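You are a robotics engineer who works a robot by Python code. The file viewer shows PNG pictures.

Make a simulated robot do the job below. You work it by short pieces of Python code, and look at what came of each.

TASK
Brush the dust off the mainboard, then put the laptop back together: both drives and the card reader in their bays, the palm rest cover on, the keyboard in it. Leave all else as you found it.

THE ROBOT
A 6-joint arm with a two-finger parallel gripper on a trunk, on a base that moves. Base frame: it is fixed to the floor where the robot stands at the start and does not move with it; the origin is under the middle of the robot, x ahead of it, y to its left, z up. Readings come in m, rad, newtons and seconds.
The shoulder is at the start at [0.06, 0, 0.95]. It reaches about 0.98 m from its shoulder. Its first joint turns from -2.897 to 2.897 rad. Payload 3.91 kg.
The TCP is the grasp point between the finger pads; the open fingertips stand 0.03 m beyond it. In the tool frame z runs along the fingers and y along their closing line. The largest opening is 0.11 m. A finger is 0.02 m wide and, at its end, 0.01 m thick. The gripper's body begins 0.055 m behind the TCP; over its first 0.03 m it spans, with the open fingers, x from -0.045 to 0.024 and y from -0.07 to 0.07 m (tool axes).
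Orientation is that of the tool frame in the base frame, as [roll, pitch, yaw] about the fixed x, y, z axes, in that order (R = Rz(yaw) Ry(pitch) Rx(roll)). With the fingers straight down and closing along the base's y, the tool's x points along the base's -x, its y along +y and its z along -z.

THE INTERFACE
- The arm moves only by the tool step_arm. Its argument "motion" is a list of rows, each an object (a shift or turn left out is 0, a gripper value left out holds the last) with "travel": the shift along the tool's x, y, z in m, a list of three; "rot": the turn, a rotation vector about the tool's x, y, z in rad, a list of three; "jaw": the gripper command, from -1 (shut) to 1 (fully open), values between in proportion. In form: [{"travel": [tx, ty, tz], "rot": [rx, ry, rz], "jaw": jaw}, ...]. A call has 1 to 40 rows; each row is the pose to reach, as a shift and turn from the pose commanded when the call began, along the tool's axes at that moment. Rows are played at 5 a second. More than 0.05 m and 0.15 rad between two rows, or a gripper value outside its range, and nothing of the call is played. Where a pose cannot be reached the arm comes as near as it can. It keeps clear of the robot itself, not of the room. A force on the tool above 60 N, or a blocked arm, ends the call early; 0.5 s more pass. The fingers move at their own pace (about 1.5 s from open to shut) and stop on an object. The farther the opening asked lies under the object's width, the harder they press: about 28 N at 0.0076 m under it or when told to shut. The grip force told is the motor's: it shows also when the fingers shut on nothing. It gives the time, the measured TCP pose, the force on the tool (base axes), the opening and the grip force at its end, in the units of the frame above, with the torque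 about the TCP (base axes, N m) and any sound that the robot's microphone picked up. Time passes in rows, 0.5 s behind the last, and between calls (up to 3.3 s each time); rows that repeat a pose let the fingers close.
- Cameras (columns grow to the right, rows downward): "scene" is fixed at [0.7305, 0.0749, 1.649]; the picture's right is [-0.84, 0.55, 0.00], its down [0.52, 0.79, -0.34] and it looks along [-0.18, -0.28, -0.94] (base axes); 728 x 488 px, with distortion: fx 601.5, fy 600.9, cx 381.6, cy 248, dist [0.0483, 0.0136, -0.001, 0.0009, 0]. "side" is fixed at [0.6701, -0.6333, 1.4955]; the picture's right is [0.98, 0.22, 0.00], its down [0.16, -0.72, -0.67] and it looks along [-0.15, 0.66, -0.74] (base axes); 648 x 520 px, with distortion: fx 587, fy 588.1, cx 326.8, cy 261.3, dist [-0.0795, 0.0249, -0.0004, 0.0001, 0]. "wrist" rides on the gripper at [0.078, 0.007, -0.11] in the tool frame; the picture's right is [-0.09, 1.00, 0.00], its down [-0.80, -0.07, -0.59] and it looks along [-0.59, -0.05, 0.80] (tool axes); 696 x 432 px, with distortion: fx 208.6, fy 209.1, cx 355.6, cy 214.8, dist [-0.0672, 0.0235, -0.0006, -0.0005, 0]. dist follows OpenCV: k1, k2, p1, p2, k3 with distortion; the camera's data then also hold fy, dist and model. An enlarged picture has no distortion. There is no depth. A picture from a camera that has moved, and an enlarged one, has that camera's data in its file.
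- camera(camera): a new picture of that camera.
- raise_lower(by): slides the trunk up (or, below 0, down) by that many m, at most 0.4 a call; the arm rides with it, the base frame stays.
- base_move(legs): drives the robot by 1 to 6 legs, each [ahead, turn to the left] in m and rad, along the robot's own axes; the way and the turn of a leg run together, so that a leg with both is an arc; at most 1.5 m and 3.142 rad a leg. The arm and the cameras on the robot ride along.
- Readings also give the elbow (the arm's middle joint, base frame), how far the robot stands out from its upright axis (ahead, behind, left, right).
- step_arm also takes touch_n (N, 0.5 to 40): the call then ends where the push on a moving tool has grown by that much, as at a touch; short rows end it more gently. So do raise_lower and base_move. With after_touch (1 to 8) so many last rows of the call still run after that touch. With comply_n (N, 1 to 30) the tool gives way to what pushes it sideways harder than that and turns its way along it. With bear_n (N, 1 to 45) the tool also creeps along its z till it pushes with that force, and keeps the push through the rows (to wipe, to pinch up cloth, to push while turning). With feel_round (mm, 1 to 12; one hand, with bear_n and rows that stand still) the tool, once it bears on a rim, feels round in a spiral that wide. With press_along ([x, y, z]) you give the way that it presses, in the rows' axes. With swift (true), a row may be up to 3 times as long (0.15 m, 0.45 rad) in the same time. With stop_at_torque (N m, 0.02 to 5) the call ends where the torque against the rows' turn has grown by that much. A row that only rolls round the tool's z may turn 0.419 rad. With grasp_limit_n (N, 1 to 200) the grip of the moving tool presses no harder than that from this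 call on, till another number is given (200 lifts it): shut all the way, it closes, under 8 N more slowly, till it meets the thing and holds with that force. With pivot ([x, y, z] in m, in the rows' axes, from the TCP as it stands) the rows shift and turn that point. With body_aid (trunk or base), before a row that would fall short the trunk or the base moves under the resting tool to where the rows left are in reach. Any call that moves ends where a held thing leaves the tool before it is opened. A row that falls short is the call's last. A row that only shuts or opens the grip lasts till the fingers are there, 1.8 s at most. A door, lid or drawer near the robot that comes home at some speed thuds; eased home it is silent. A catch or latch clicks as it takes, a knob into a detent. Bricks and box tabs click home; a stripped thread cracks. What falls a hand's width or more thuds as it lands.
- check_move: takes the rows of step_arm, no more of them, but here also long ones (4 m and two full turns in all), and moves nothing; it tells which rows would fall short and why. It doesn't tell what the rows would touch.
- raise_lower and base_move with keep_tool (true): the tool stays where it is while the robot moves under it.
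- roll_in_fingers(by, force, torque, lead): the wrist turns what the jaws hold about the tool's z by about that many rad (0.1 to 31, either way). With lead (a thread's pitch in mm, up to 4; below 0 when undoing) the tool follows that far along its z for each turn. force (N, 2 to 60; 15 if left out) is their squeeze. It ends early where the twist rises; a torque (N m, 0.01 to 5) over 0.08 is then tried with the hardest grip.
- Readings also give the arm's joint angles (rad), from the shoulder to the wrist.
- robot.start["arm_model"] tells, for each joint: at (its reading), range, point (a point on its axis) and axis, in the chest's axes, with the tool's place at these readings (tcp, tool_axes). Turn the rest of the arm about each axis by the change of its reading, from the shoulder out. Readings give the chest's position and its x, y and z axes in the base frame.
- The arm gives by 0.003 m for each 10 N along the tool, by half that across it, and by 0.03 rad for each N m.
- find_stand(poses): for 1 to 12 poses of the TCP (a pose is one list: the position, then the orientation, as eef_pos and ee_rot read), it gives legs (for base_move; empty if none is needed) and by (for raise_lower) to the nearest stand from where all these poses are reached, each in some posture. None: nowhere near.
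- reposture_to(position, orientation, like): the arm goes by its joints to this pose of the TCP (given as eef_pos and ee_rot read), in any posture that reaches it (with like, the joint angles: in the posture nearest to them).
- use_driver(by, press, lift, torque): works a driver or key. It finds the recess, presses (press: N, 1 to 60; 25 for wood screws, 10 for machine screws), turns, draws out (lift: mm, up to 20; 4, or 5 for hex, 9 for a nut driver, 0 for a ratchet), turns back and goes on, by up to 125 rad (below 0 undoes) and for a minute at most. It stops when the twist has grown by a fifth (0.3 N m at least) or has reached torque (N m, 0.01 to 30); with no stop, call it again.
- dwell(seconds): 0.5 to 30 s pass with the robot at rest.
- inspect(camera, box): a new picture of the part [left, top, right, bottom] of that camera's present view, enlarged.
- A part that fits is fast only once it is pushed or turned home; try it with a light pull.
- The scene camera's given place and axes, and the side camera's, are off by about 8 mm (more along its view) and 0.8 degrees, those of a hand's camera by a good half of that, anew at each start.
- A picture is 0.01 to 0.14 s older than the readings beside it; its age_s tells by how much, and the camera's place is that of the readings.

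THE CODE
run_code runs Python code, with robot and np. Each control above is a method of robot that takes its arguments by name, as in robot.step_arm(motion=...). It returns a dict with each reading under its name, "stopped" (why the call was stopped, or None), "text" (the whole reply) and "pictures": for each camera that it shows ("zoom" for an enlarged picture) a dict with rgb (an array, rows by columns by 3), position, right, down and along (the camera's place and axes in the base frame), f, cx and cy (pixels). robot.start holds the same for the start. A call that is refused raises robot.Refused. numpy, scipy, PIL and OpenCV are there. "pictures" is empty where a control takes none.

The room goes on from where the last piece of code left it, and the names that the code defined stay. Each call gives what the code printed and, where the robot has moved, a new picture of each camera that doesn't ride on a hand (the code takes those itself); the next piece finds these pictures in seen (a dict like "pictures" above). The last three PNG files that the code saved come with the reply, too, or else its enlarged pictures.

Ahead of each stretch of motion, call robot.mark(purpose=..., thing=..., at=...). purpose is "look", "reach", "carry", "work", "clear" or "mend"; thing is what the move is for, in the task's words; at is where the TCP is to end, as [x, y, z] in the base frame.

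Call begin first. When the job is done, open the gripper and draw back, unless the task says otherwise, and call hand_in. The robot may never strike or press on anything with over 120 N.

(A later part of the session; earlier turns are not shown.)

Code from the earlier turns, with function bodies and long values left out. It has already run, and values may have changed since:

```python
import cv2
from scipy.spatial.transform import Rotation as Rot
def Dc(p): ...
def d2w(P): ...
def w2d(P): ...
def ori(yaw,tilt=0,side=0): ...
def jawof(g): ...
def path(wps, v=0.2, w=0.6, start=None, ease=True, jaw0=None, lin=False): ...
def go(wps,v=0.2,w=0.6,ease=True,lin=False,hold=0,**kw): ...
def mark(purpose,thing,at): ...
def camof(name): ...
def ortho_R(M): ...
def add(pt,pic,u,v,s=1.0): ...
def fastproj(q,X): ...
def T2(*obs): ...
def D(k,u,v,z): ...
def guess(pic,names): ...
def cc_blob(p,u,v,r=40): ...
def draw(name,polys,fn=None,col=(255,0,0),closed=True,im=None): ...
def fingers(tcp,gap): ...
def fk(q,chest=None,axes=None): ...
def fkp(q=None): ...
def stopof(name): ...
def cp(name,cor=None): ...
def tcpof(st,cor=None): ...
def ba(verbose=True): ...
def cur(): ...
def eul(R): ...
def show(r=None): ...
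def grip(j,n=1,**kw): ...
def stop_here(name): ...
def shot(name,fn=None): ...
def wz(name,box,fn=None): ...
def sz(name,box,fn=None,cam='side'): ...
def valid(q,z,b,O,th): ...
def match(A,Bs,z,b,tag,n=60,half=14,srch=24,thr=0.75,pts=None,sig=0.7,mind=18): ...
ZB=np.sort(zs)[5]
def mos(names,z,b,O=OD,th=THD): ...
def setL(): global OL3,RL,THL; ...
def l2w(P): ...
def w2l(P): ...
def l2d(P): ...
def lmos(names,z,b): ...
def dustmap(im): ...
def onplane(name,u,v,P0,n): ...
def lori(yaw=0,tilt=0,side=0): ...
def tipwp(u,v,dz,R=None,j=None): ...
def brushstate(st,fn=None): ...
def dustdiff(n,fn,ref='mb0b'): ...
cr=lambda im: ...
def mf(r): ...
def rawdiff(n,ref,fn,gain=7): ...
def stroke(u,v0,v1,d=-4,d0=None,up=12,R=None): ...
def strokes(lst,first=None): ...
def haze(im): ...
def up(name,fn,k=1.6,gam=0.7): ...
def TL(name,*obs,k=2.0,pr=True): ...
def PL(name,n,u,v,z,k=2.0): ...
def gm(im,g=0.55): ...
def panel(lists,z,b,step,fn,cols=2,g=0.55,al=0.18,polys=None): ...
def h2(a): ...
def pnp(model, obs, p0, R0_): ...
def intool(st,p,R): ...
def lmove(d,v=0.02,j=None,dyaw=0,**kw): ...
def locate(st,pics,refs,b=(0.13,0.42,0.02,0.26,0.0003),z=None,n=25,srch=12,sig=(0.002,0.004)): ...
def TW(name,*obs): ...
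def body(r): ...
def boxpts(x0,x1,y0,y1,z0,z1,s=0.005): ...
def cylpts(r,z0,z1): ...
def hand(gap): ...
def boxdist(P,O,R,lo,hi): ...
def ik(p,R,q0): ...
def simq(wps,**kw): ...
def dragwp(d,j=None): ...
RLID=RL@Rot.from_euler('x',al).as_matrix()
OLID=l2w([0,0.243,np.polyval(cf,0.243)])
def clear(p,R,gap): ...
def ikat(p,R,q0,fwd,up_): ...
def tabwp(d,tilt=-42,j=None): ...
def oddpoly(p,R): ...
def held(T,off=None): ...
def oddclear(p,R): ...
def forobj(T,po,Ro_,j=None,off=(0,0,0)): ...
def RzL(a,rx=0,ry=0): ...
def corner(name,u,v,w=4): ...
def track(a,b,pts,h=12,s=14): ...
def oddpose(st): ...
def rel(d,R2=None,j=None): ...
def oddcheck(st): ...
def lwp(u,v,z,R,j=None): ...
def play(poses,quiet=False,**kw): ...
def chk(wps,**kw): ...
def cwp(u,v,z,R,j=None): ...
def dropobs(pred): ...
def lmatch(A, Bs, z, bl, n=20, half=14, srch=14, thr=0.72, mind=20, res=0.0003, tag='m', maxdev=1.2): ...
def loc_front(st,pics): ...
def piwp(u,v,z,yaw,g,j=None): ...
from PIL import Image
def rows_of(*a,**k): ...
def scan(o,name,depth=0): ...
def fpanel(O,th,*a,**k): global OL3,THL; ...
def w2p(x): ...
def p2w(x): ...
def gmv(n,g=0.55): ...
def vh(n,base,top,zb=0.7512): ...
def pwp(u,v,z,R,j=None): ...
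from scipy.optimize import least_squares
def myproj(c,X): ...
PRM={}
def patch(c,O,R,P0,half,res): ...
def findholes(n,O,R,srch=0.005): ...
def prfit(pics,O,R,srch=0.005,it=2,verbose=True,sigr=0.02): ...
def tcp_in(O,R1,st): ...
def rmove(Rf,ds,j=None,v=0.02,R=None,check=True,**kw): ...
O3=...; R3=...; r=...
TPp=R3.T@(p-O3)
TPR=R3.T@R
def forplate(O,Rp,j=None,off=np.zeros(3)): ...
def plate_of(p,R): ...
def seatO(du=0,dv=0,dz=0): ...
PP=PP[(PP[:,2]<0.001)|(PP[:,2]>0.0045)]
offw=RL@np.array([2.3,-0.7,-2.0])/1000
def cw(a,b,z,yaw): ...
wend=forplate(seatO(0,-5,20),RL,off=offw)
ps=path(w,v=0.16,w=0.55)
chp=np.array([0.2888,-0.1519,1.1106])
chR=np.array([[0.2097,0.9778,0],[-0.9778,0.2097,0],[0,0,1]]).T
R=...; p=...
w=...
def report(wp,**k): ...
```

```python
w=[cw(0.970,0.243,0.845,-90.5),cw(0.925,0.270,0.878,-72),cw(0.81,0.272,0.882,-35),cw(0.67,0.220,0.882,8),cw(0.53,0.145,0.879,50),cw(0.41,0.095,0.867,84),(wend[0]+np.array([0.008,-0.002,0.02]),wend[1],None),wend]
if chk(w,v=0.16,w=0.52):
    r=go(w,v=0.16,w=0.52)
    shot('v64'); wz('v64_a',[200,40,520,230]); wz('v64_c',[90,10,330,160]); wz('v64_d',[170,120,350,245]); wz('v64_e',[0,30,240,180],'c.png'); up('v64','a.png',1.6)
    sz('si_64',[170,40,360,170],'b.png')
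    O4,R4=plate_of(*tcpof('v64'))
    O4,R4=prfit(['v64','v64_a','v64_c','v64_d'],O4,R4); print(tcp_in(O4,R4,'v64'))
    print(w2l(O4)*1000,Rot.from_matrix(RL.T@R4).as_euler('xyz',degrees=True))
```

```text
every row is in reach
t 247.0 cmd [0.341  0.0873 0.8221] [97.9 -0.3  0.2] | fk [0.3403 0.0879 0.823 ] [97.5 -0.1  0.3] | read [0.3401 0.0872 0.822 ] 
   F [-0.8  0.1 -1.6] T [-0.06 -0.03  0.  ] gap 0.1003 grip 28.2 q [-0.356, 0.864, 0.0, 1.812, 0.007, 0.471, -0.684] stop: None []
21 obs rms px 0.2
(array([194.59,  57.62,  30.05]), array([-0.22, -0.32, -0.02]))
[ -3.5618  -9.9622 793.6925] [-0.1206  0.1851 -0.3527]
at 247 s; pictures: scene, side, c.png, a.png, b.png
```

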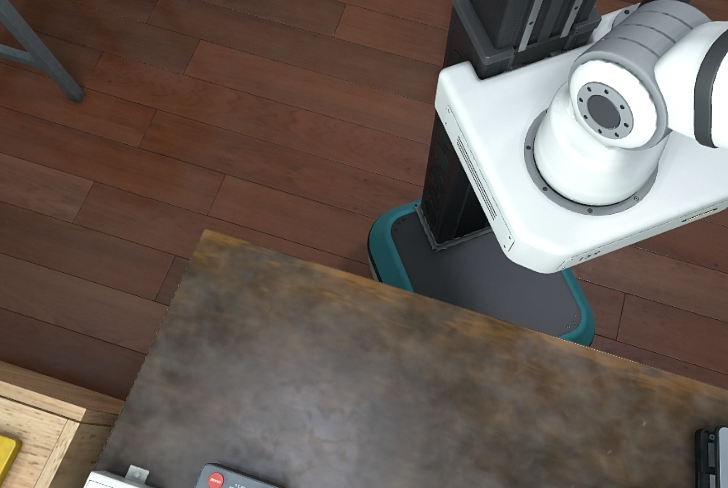

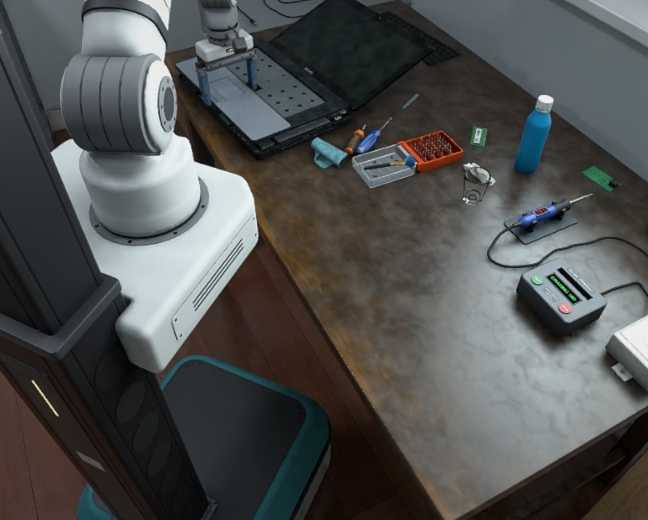

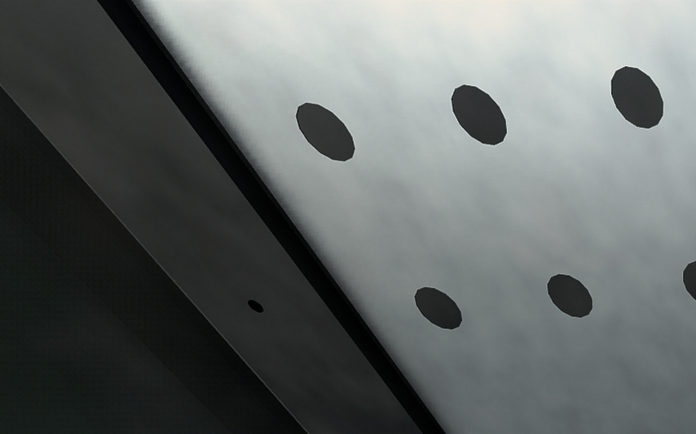

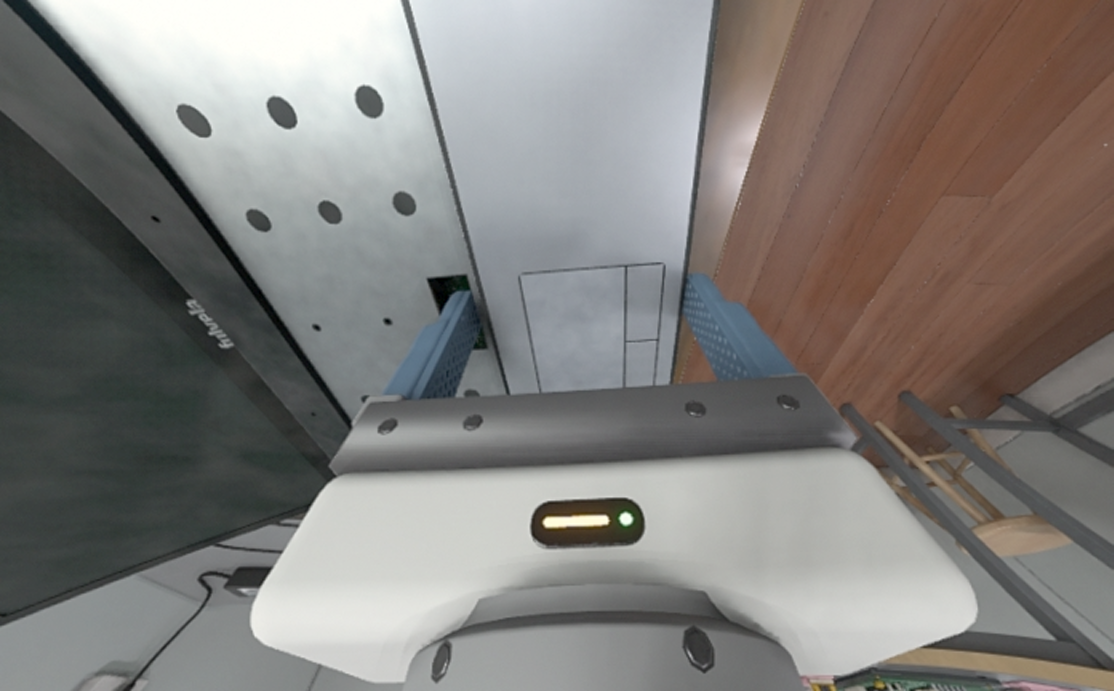

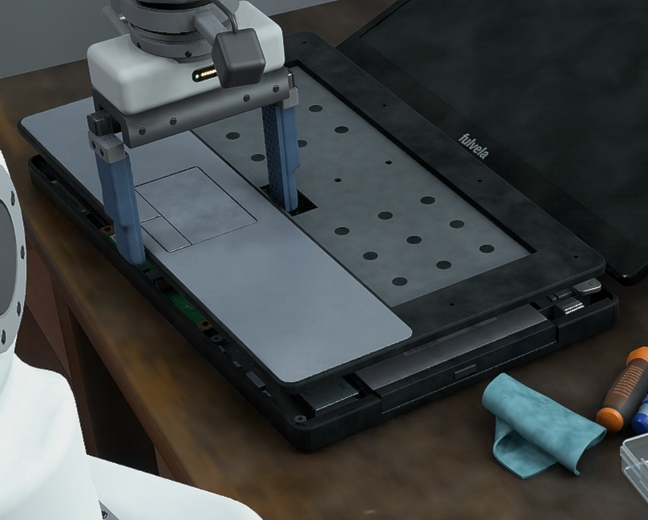

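```python
def sidepics(t):
    sz('si_%s_a'%t,[255,70,345,142]); sz('si_%s_b'%t,[215,45,305,117]); sz('si_%s_fr'%t,[228,118,288,166]); sz('si_%s_rr'%t,[305,80,365,128]); sz('si_%s_fl'%t,[170,52,230,100]); sz('sc_%s'%t,[638,415,728,475],cam='scene')
    return ['si_%s_a'%t,'si_%s_b'%t]
def pl_L(O,R):
    c=w2l(O+R@np.array([0.1925,0.126,0]))*1000
    return np.round(c,2),np.round(Rot.from_matrix(RL.T@R).as_euler('xyz',degrees=True),2)
def prfit2(pics,O,R,sig,sigr,srch=0.006,it=2):
    O0,R0=O.copy(),R.copy(); C0=np.array([0.1925,0.126,0])
    for _ in range(it):
        obs=sum([findholes(n,O,R,srch) for n in pics],[]); cs={n:cp(n) for n in pics}
        def pose(x):
            Rn=RL@Rot.from_rotvec(x[3:]).as_matrix()@RL.T@R0; return O0+R0@C0+RL@x[:3]-Rn@C0,Rn
        def f(x):
            On,Rn=pose(x)
            e=[(myproj(cs[n],On+Rn@PRM[k][0])[0][0]-uv)/0.3 for k,n,uv in obs]
            return np.concatenate(e+[x[:3]/np.array(sig),x[3:]/np.array(sigr)])
        s=least_squares(f,np.zeros(6),x_scale=1e-3); O,R=pose(s.x); srch=0.003
    print(len(obs),'obs rms px',round(float(np.sqrt(np.mean(s.fun[:-6]**2))*0.3),2),'shift',np.round(s.x[:3]*1000,2),np.round(np.degrees(s.x[3:]),2))
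    return O,R
sp=sidepics('64')
print('fk',pl_L(O4,R4))
for sg in [(0.003,0.003,0.00005),(0.003,0.003,0.003)]:
    O5,R5=prfit2(sp,O4+np.array([0,0,0.0003]),R4,sg,(0.001,0.001,0.003)); print(pl_L(O5,R5))
wz('v64_s',[250,160,330,230]); wz('v64_l',[95,170,175,230])
Image.fromarray(np.hstack([gmv('v64_s',0.5),gmv('v64_l',0.6)])).save('a.png')
Image.fromarray(gmv('sc_64',0.55)).save('b.png')
Image.fromarray(np.hstack([gmv('si_64_fl'),gmv('si_64_fr'),gmv('si_64_rr')])).save('c.png')
```

```text
fk (array([189.71, 114.85, 792.81]), array([-0.12,  0.19, -0.35]))
27 obs rms px 0.22 shift [ 2.68 -0.66 -0.02] [-0.19 -0.05 -0.08]
(array([192.39, 114.19, 793.08]), array([-0.31,  0.13, -0.44]))
27 obs rms px 0.19 shift [ 1.38  0.1  -0.93] [-0.18 -0.01 -0.06]
(array([191.09, 114.95, 792.18]), array([-0.3 ,  0.17, -0.41]))
at 247 s; pictures: a.png, b.png, c.png
```

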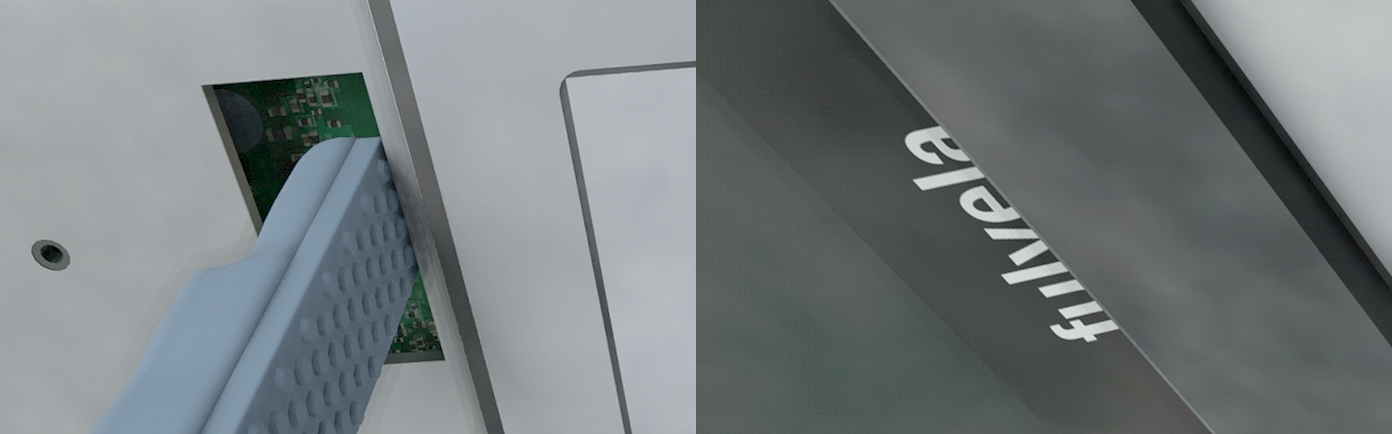

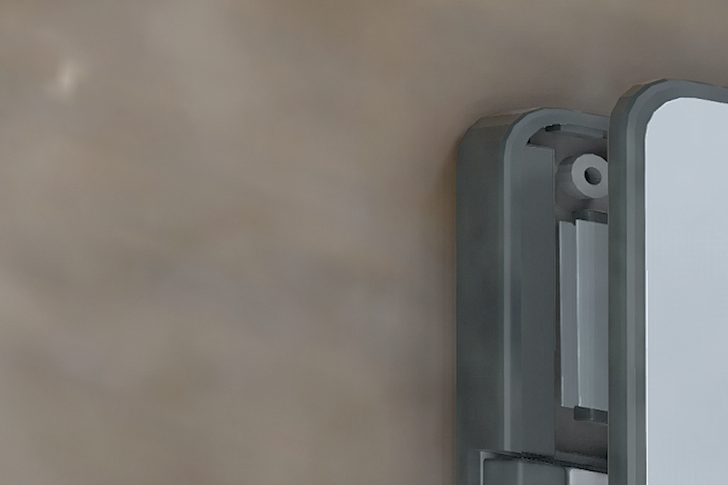

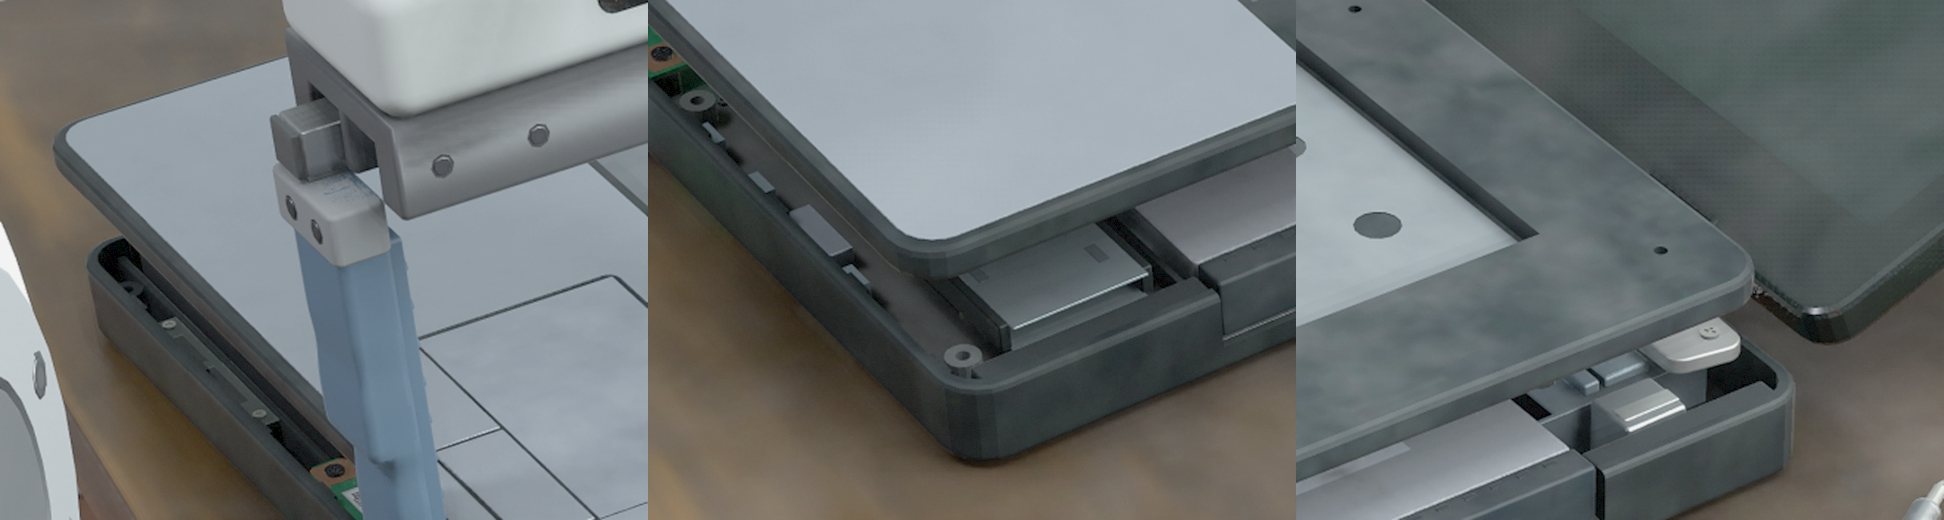

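```python
panel([['v64_s'],['v51_b','v52_b'],['v22_mb'],['v52']],ZB,(0.15,0.22,0.10,0.145,0.00012),0.005,'a.png',cols=2,g=0.45)
panel([['sc_64']],0.7700,(0.355,0.395,-0.012,0.04,0.0001),0.005,'b.png',cols=1,g=0.5)
panel([['sc_64']],0.8000,(0.355,0.395,-0.012,0.04,0.0001),0.005,'c.png',cols=1,g=0.5)
Image.fromarray(np.hstack([np.array(Image.open('b.png')),np.array(Image.open('c.png'))])).save('b.png')
```

```text
at 247 s; pictures: a.png, c.png, b.png
```

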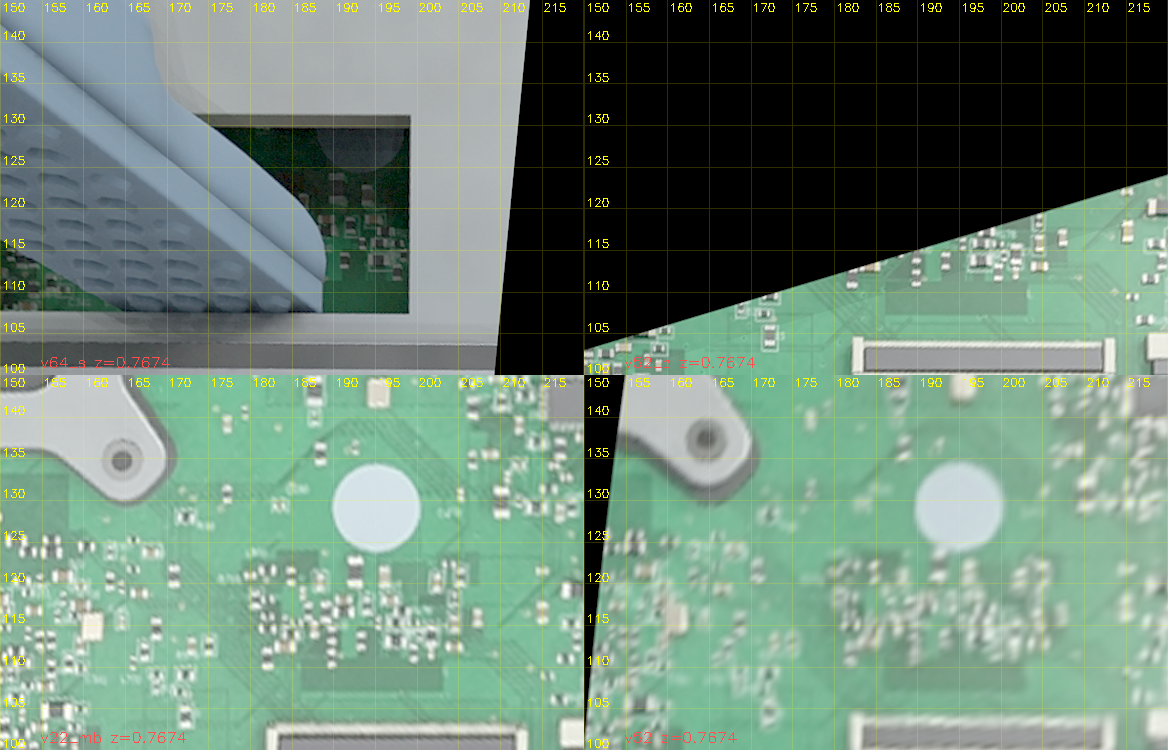

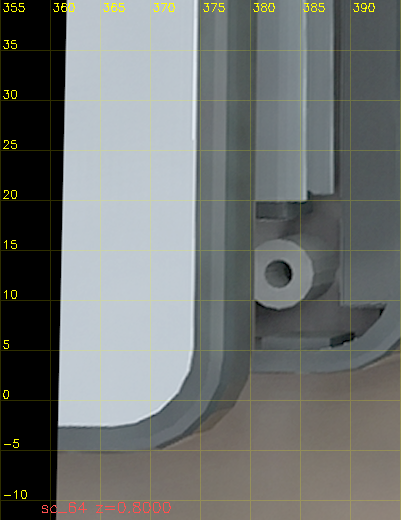

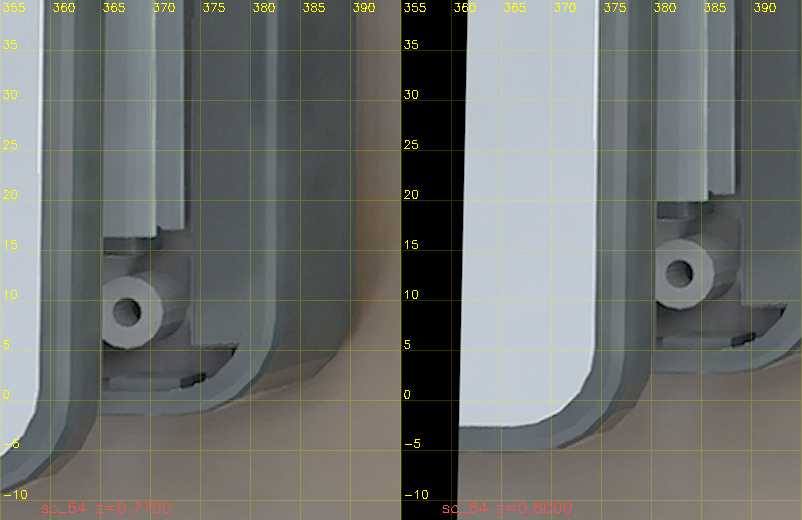

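```python
def platemove(dc,drot=(0,0,0),fr=(1.0,),zfr=None,**kw):
    p,R=cur(); O,Rp=plate_of(p,R); C=O+Rp@np.array([0.1925,0.126,0]); w=[]
    for i,f in enumerate(fr):
        dR=RL@Rot.from_euler('xyz',np.array(drot)*f,degrees=True).as_matrix()@RL.T
        d=np.array(dc,float)*f
        if zfr is not None: d[2]=dc[2]*zfr[i]
        w.append((w2d(C+RL@d/1000+dR@(p-C)),dR@R,None))
    if not chk(w): return None
    return go(w,**kw)
r=platemove((0.8,3.0,-18.5),(0.2,-0.15,0.42),fr=(1.0,1.0),zfr=(0.45,1.0),v=0.025,touch_n=2)
def plcheck(t):
    shot('v'+t); wz('v%s_a'%t,[200,40,520,230]); wz('v%s_c'%t,[90,10,330,160]); wz('v%s_d'%t,[170,120,350,245]); wz('v%s_s'%t,[250,160,330,230])
    sp=sidepics(t)
    O,R=plate_of(*tcpof('v'+t)); O,R=prfit(['v'+t,'v%s_a'%t,'v%s_c'%t,'v%s_d'%t],O,R); print('in hand',tcp_in(O,R,'v'+t)); print('fk',pl_L(O,R))
    O5,R5=prfit2(sp,O+RL@np.array([0.0015,-0.0003,0.0]),R,(0.002,0.002,0.0005),(0.002,0.002,0.003)); print('side',pl_L(O5,R5))
    Image.fromarray(np.hstack([gmv('si_%s_fl'%t),gmv('si_%s_fr'%t),gmv('si_%s_rr'%t)])).save('c.png')
    panel([['v%s_s'%t],['v22_mb']],ZB,(0.17,0.22,0.095,0.135,0.0001),0.005,'a.png',cols=2,g=0.45)
    Image.fromarray(gmv('sc_'+t,0.55)).save('b.png')
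    return O5,R5
O5,R5=plcheck('65')
```

```text
every row is in reach
t 248.8 cmd [0.3404 0.0906 0.8104] [97.9  0.1 -0.1] | fk [0.3404 0.0906 0.8104] [97.9  0.1 -0.1] | read [0.3408 0.0896 0.8092] 
   F [ 0.6 -0.8 -2.4] T [-0.17 -0.04 -0.06] gap 0.1003 grip 27.7 q [-0.353, 0.89, 0.0, 1.806, -0.002, 0.443, -0.686] stop: stopped in row 6: the force on the tool changed by as much as was asked; the commanded pose now lies on the row's line, as far along as the tool got ["stopped in row 6: the force on the tool changed by as much as was asked; the commanded pose now lies on the row's line, as far along as the tool got"]
20 obs rms px 0.19
in hand (array([194.63,  57.65,  30.05]), array([-0.24, -0.2 , -0.03]))
fk (array([189.62, 117.71, 780.75]), array([0.36, 0.26, 0.06]))
26 obs rms px 0.18 shift [ 1.56  0.22 -0.7 ] [-0.2  -0.11 -0.09]
side (array([192.68, 117.63, 780.05]), array([ 0.16,  0.16, -0.03]))
at 249 s; pictures: scene, side, c.png, a.png, b.png
```

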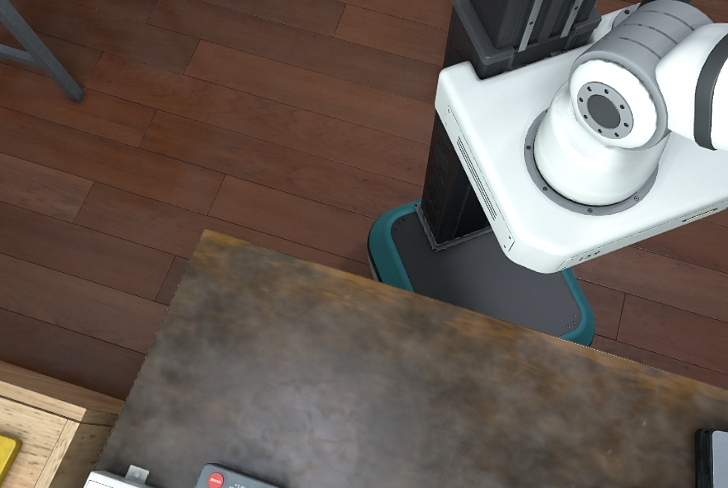

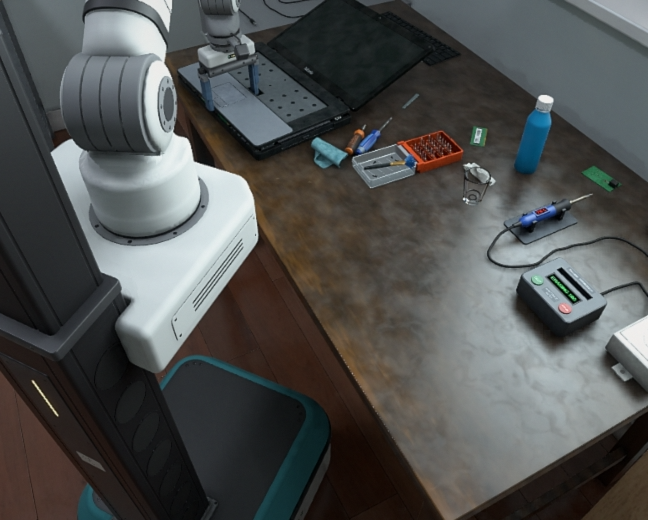

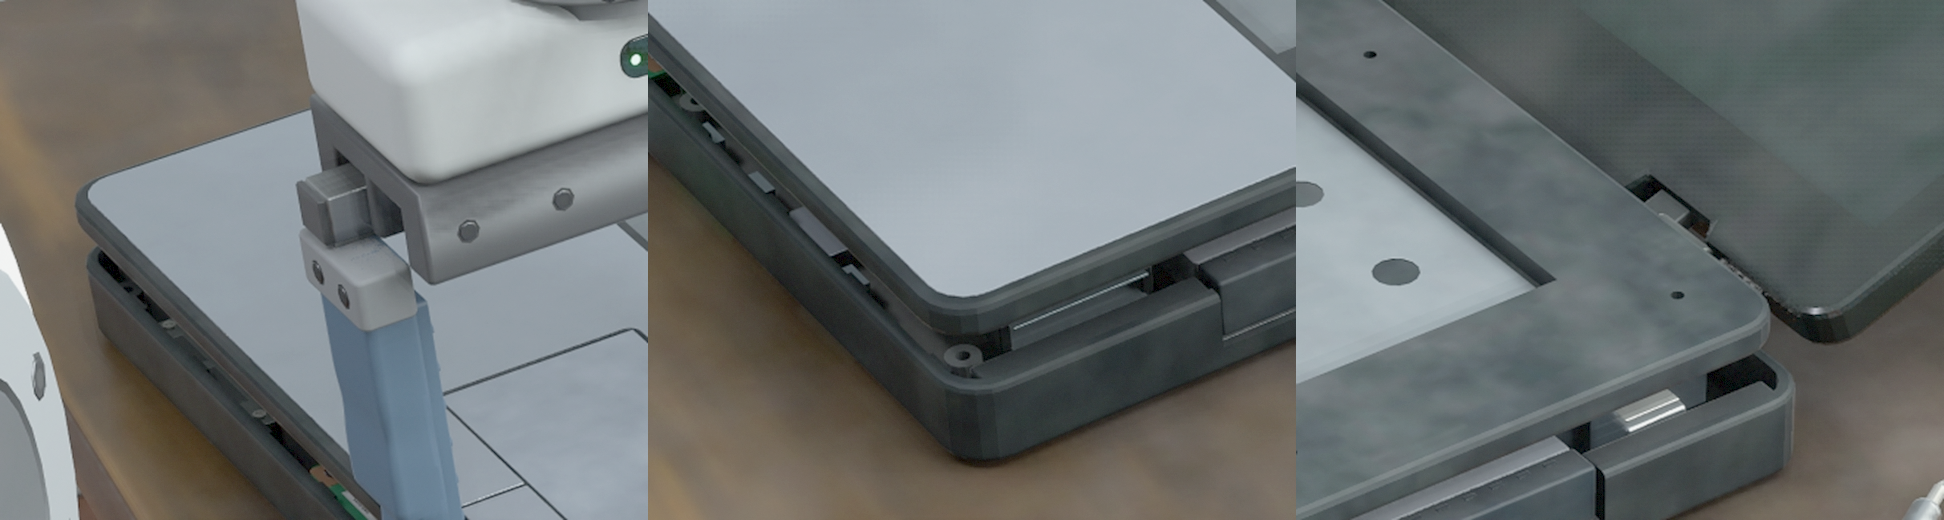

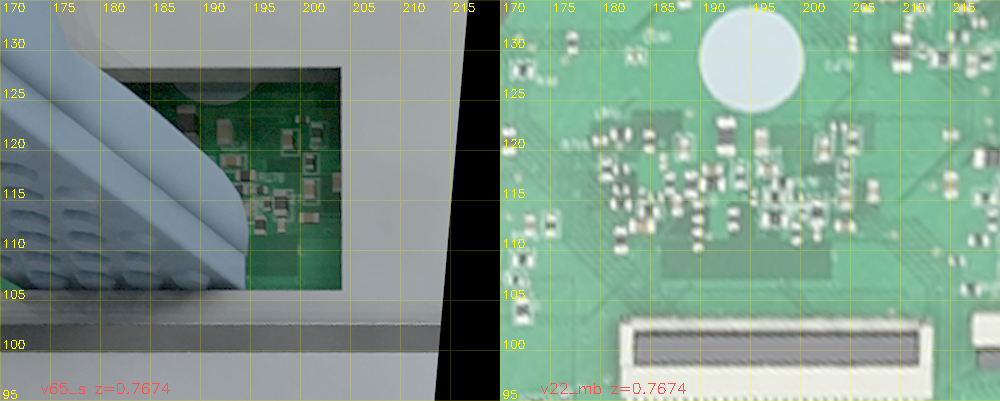

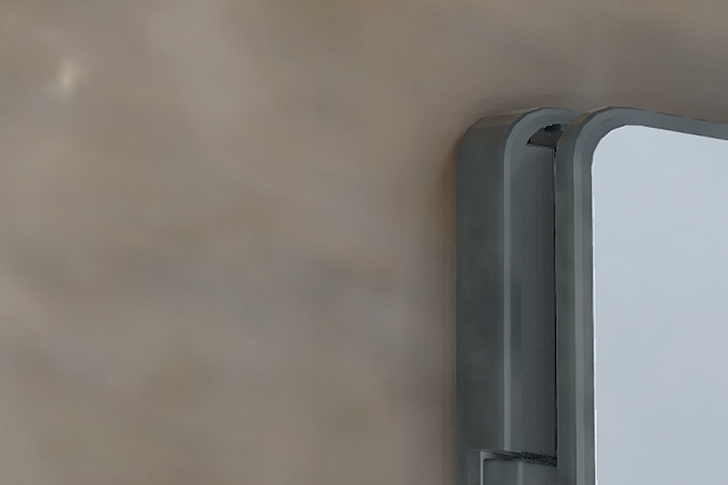

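```python
sz('si_65_rl',[240,25,300,73]); sz('si_65_rm',[270,50,330,98])
Image.fromarray(np.hstack([gmv('si_65_rl',0.45),gmv('si_65_rm',0.45),gmv('si_65_rr',0.45)])).save('a.png')
Image.fromarray(np.hstack([gmv('v12_hinge',0.6),gmv('si_rr',0.5)[43:477]])).save('b.png')
Image.fromarray(np.hstack([gmv('si_52L',0.55),gmv('si_lid2',0.55)])).save('c.png')
r2=robot.dwell(seconds=0.5); print(r2['text'][:260])
```

```text
t: 249.3
eef_pos: [0.2263, 0.4294, 0.8092]
ee_rot: [3.14, 0.0, -0.743]
wrist_force: [0.6, -0.6, -2.3]
mean force: [-0.24, -0.66, -1.72]
ft_torque: [-0.11, 0.11, -0.11]
finger_gap: 0.1003
grip_force: 28.9
joint angles: [-0.353, 0.89, 0.0, 1.806, -0.002, 0.443,
at 249 s; pictures: scene, side, a.png, b.png, c.png
```

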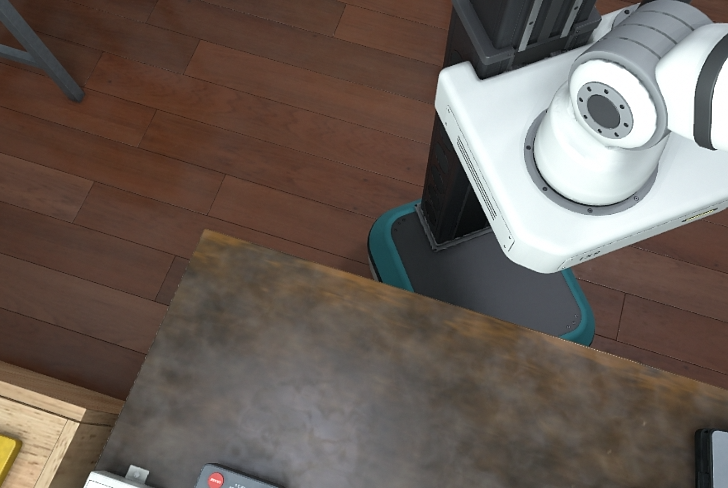

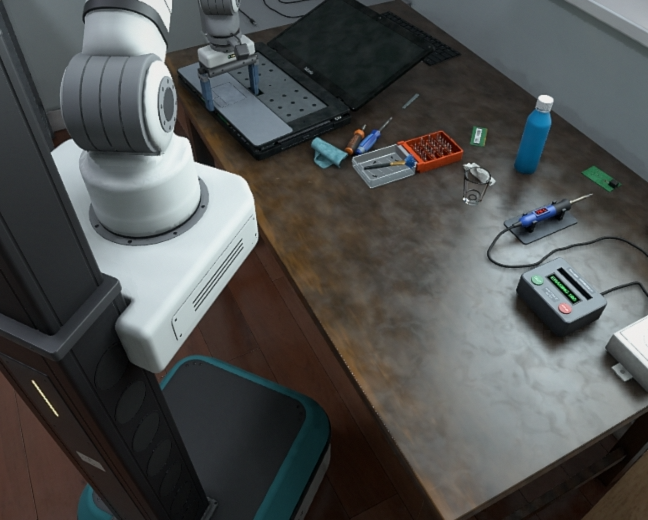

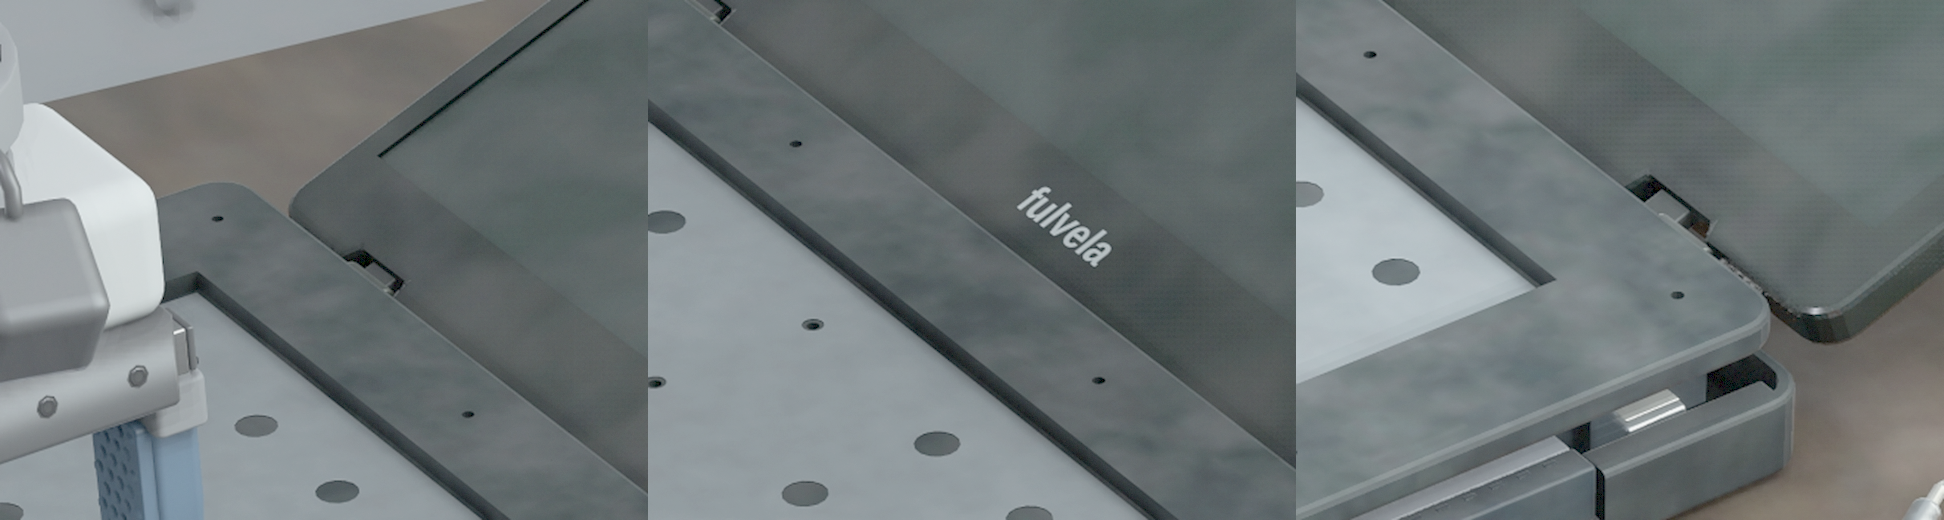

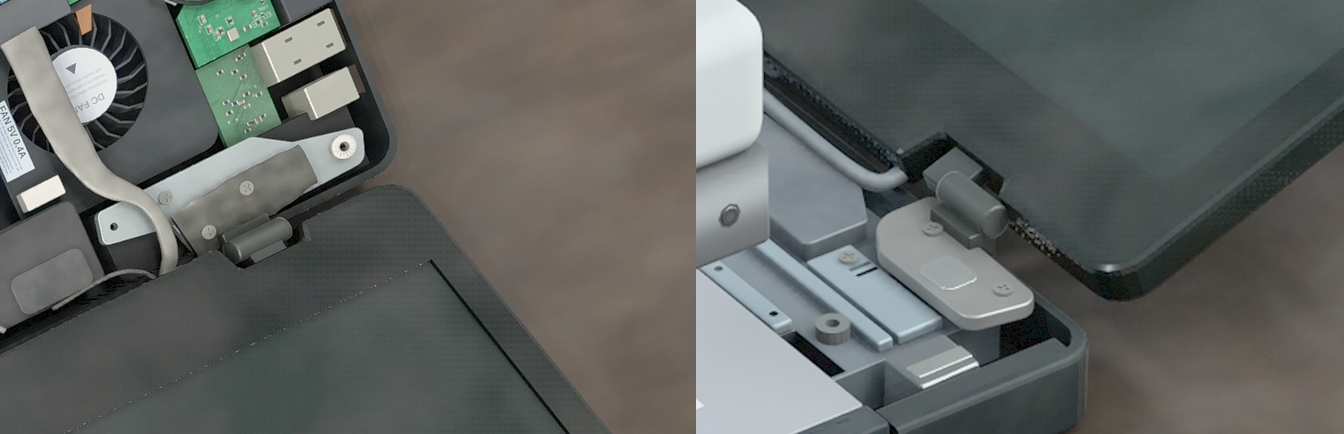

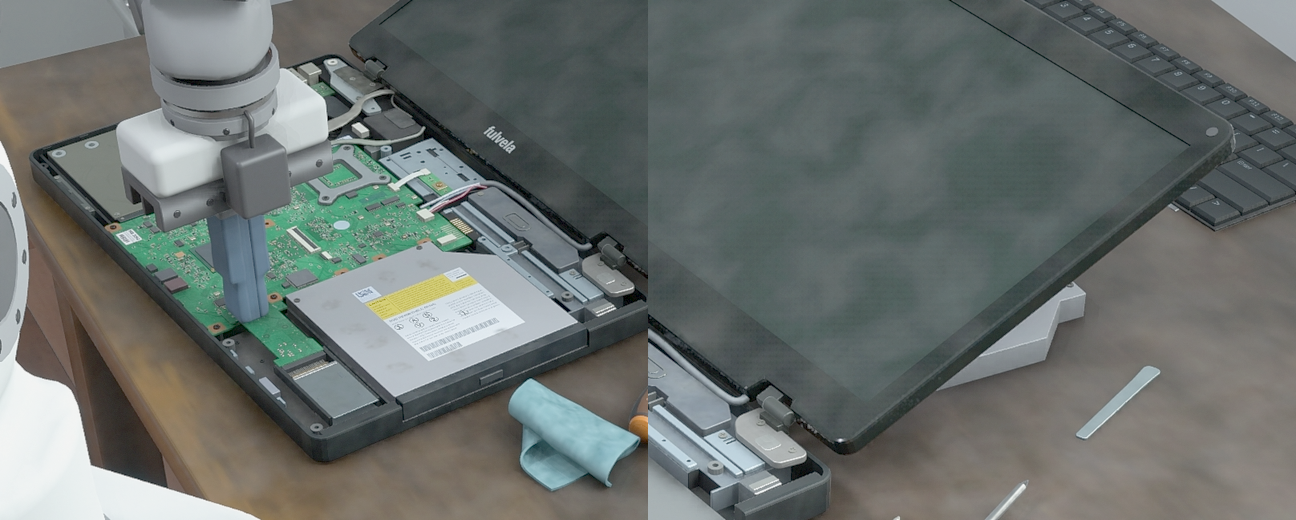

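```python
def crop(n,X,half,k):
    c=cp(n); px=myproj(c,X)[0][0]; x0=int(px[0]-half); y0=int(px[1]-half)
    M=np.array([[k,0,-k*x0+(k-1)/2],[0,k,-k*y0+(k-1)/2]],float)
    im=cv2.warpAffine(gmv(n,0.55),M,(int(2*half*k),int(2*half*k)),flags=cv2.INTER_CUBIC)
    cv2.putText(im,'%s x0=%d y0=%d k=%g'%(n,x0,y0,k),(4,14),0,0.45,(255,255,0),1)
    return im
for z,fn in [(0.774,'a.png'),(0.778,'b.png'),(0.782,'c.png')]:
    panel([['v33_o','v33_r'],['si_rr'],['v12_hinge'],['si_52L']][:2]+[['v32_o','v32_r']],z,(0.305,0.37,0.22,0.26,0.00012),0.005,fn,cols=3,g=0.5)
Image.fromarray(np.vstack([np.array(Image.open(f)) for f in('a.png','b.png','c.png')])).save('a.png')
ims=[]
for z in (0.774,0.778,0.782):
    panel([['v12_hinge'],['si_52L'],['v21']],z,(0.025,0.09,0.22,0.26,0.00012),0.005,'b.png',cols=3,g=0.5); ims.append(np.array(Image.open('b.png')))
Image.fromarray(np.vstack(ims)).save('b.png')
import os; os.remove('c.png')
for n in ['v33_r','v12_hinge','si_rr']: print(n,np.round(w2l(np.array(cp(n)['position']))*1000))
```

```text
v33_r [230. 107. 934.]
v12_hinge [ 215.  192. 1037.]
si_rr [1239. -435. 1496.]
at 249 s; pictures: a.png, b.png
```

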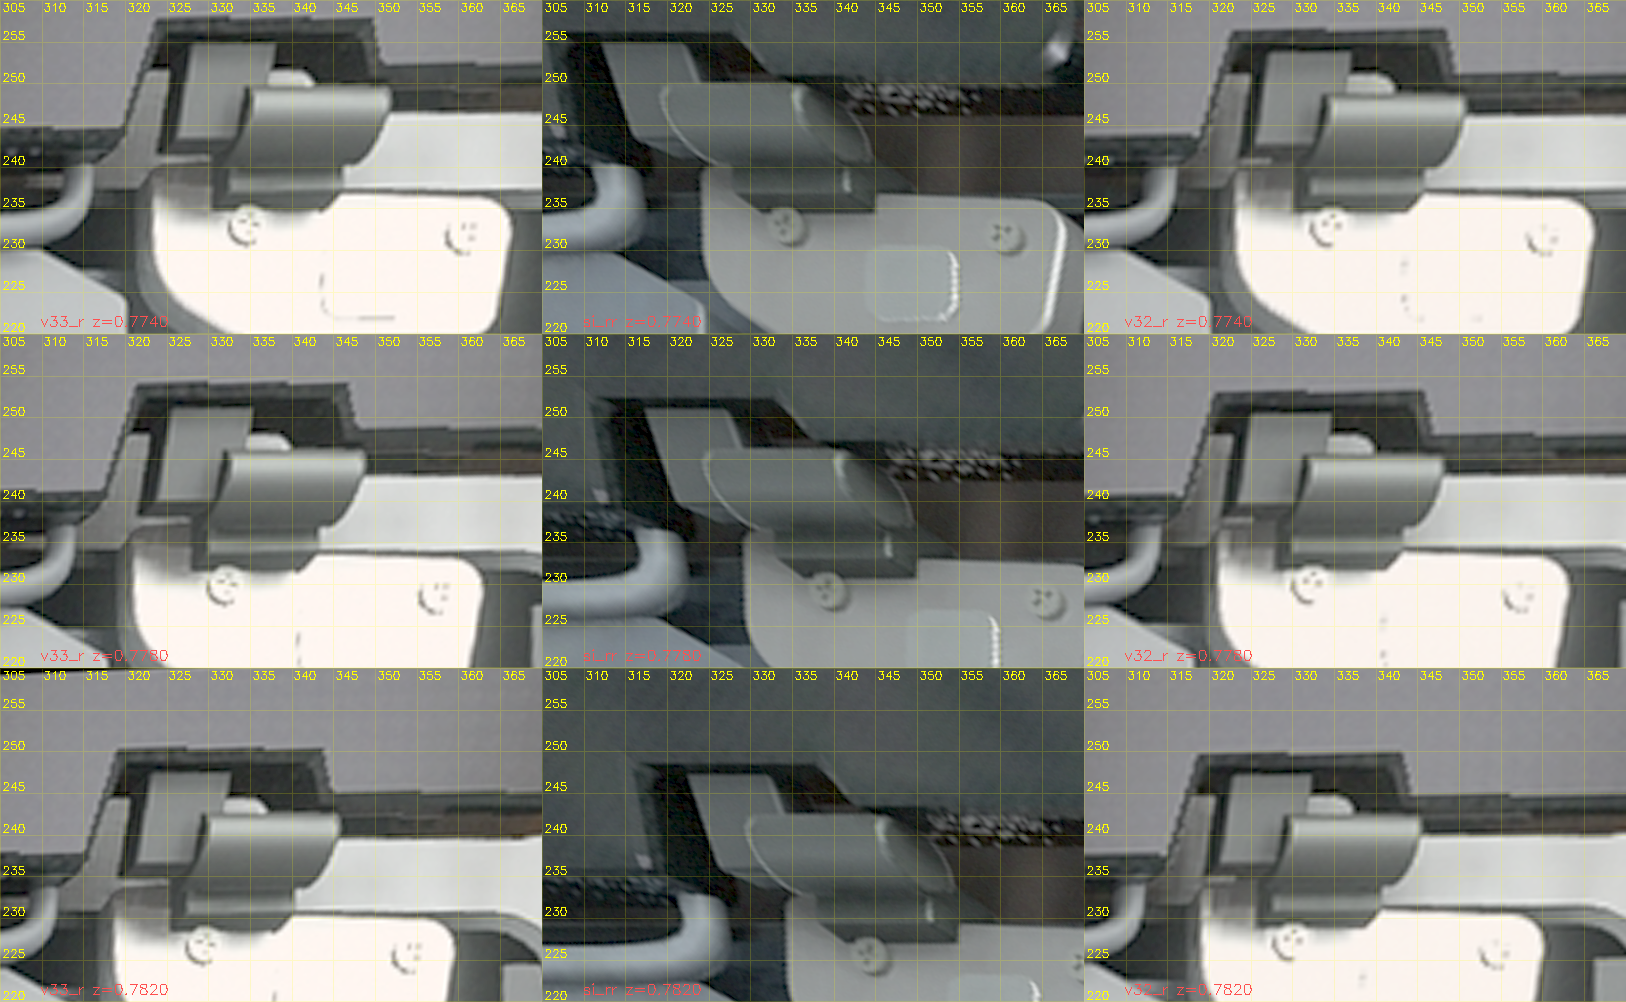

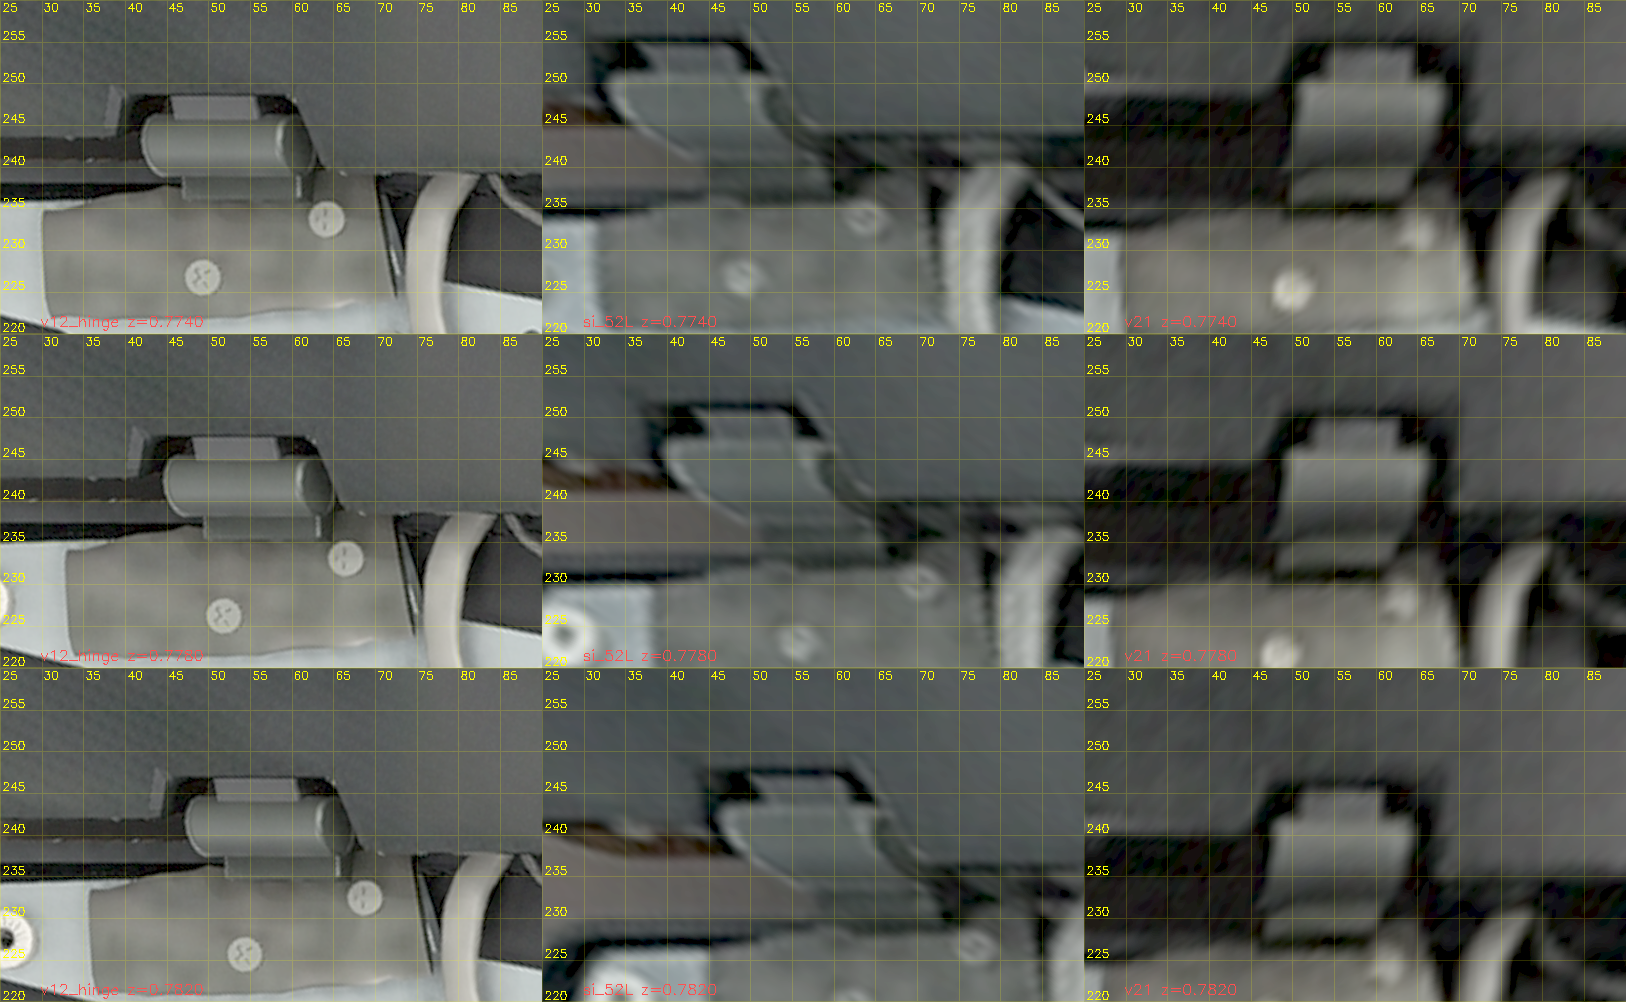

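```python
ims=[]
for n,z in [('sc_64',0.7695),('sc_65',0.7695),('sc_65',0.7872),('sc_65',0.7800)]:
    panel([[n]],z,(0.36,0.392,-0.008,0.016,0.00007),0.002,'b.png',cols=1,g=0.5); ims.append(np.array(Image.open('b.png')))
Image.fromarray(np.vstack([np.hstack(ims[:2]),np.hstack(ims[2:])])).save('b.png')
print(np.round(w2l(np.array(cp('sc_65')['position']))*1000))
ims=[]
for n,z in [('si_65_fr',0.7695),('si_65_fr',0.7800),('si_65_fr',0.7872),('si_65_rr',0.7695),('si_65_rr',0.7800),('si_65_rr',0.7872)]:
    panel([[n]],z,(0.355,0.395,-0.012,0.018,0.0001) if 'fr' in n else (0.355,0.395,0.22,0.25,0.0001),0.005,'a.png',cols=1,g=0.5); ims.append(np.array(Image.open('a.png'))[:300,:400])
Image.fromarray(np.vstack([np.hstack(ims[:3]),np.hstack(ims[3:])])).save('a.png')
```

```text
[ 803.  119. 1631.]
at 249 s; pictures: b.png, a.png
```

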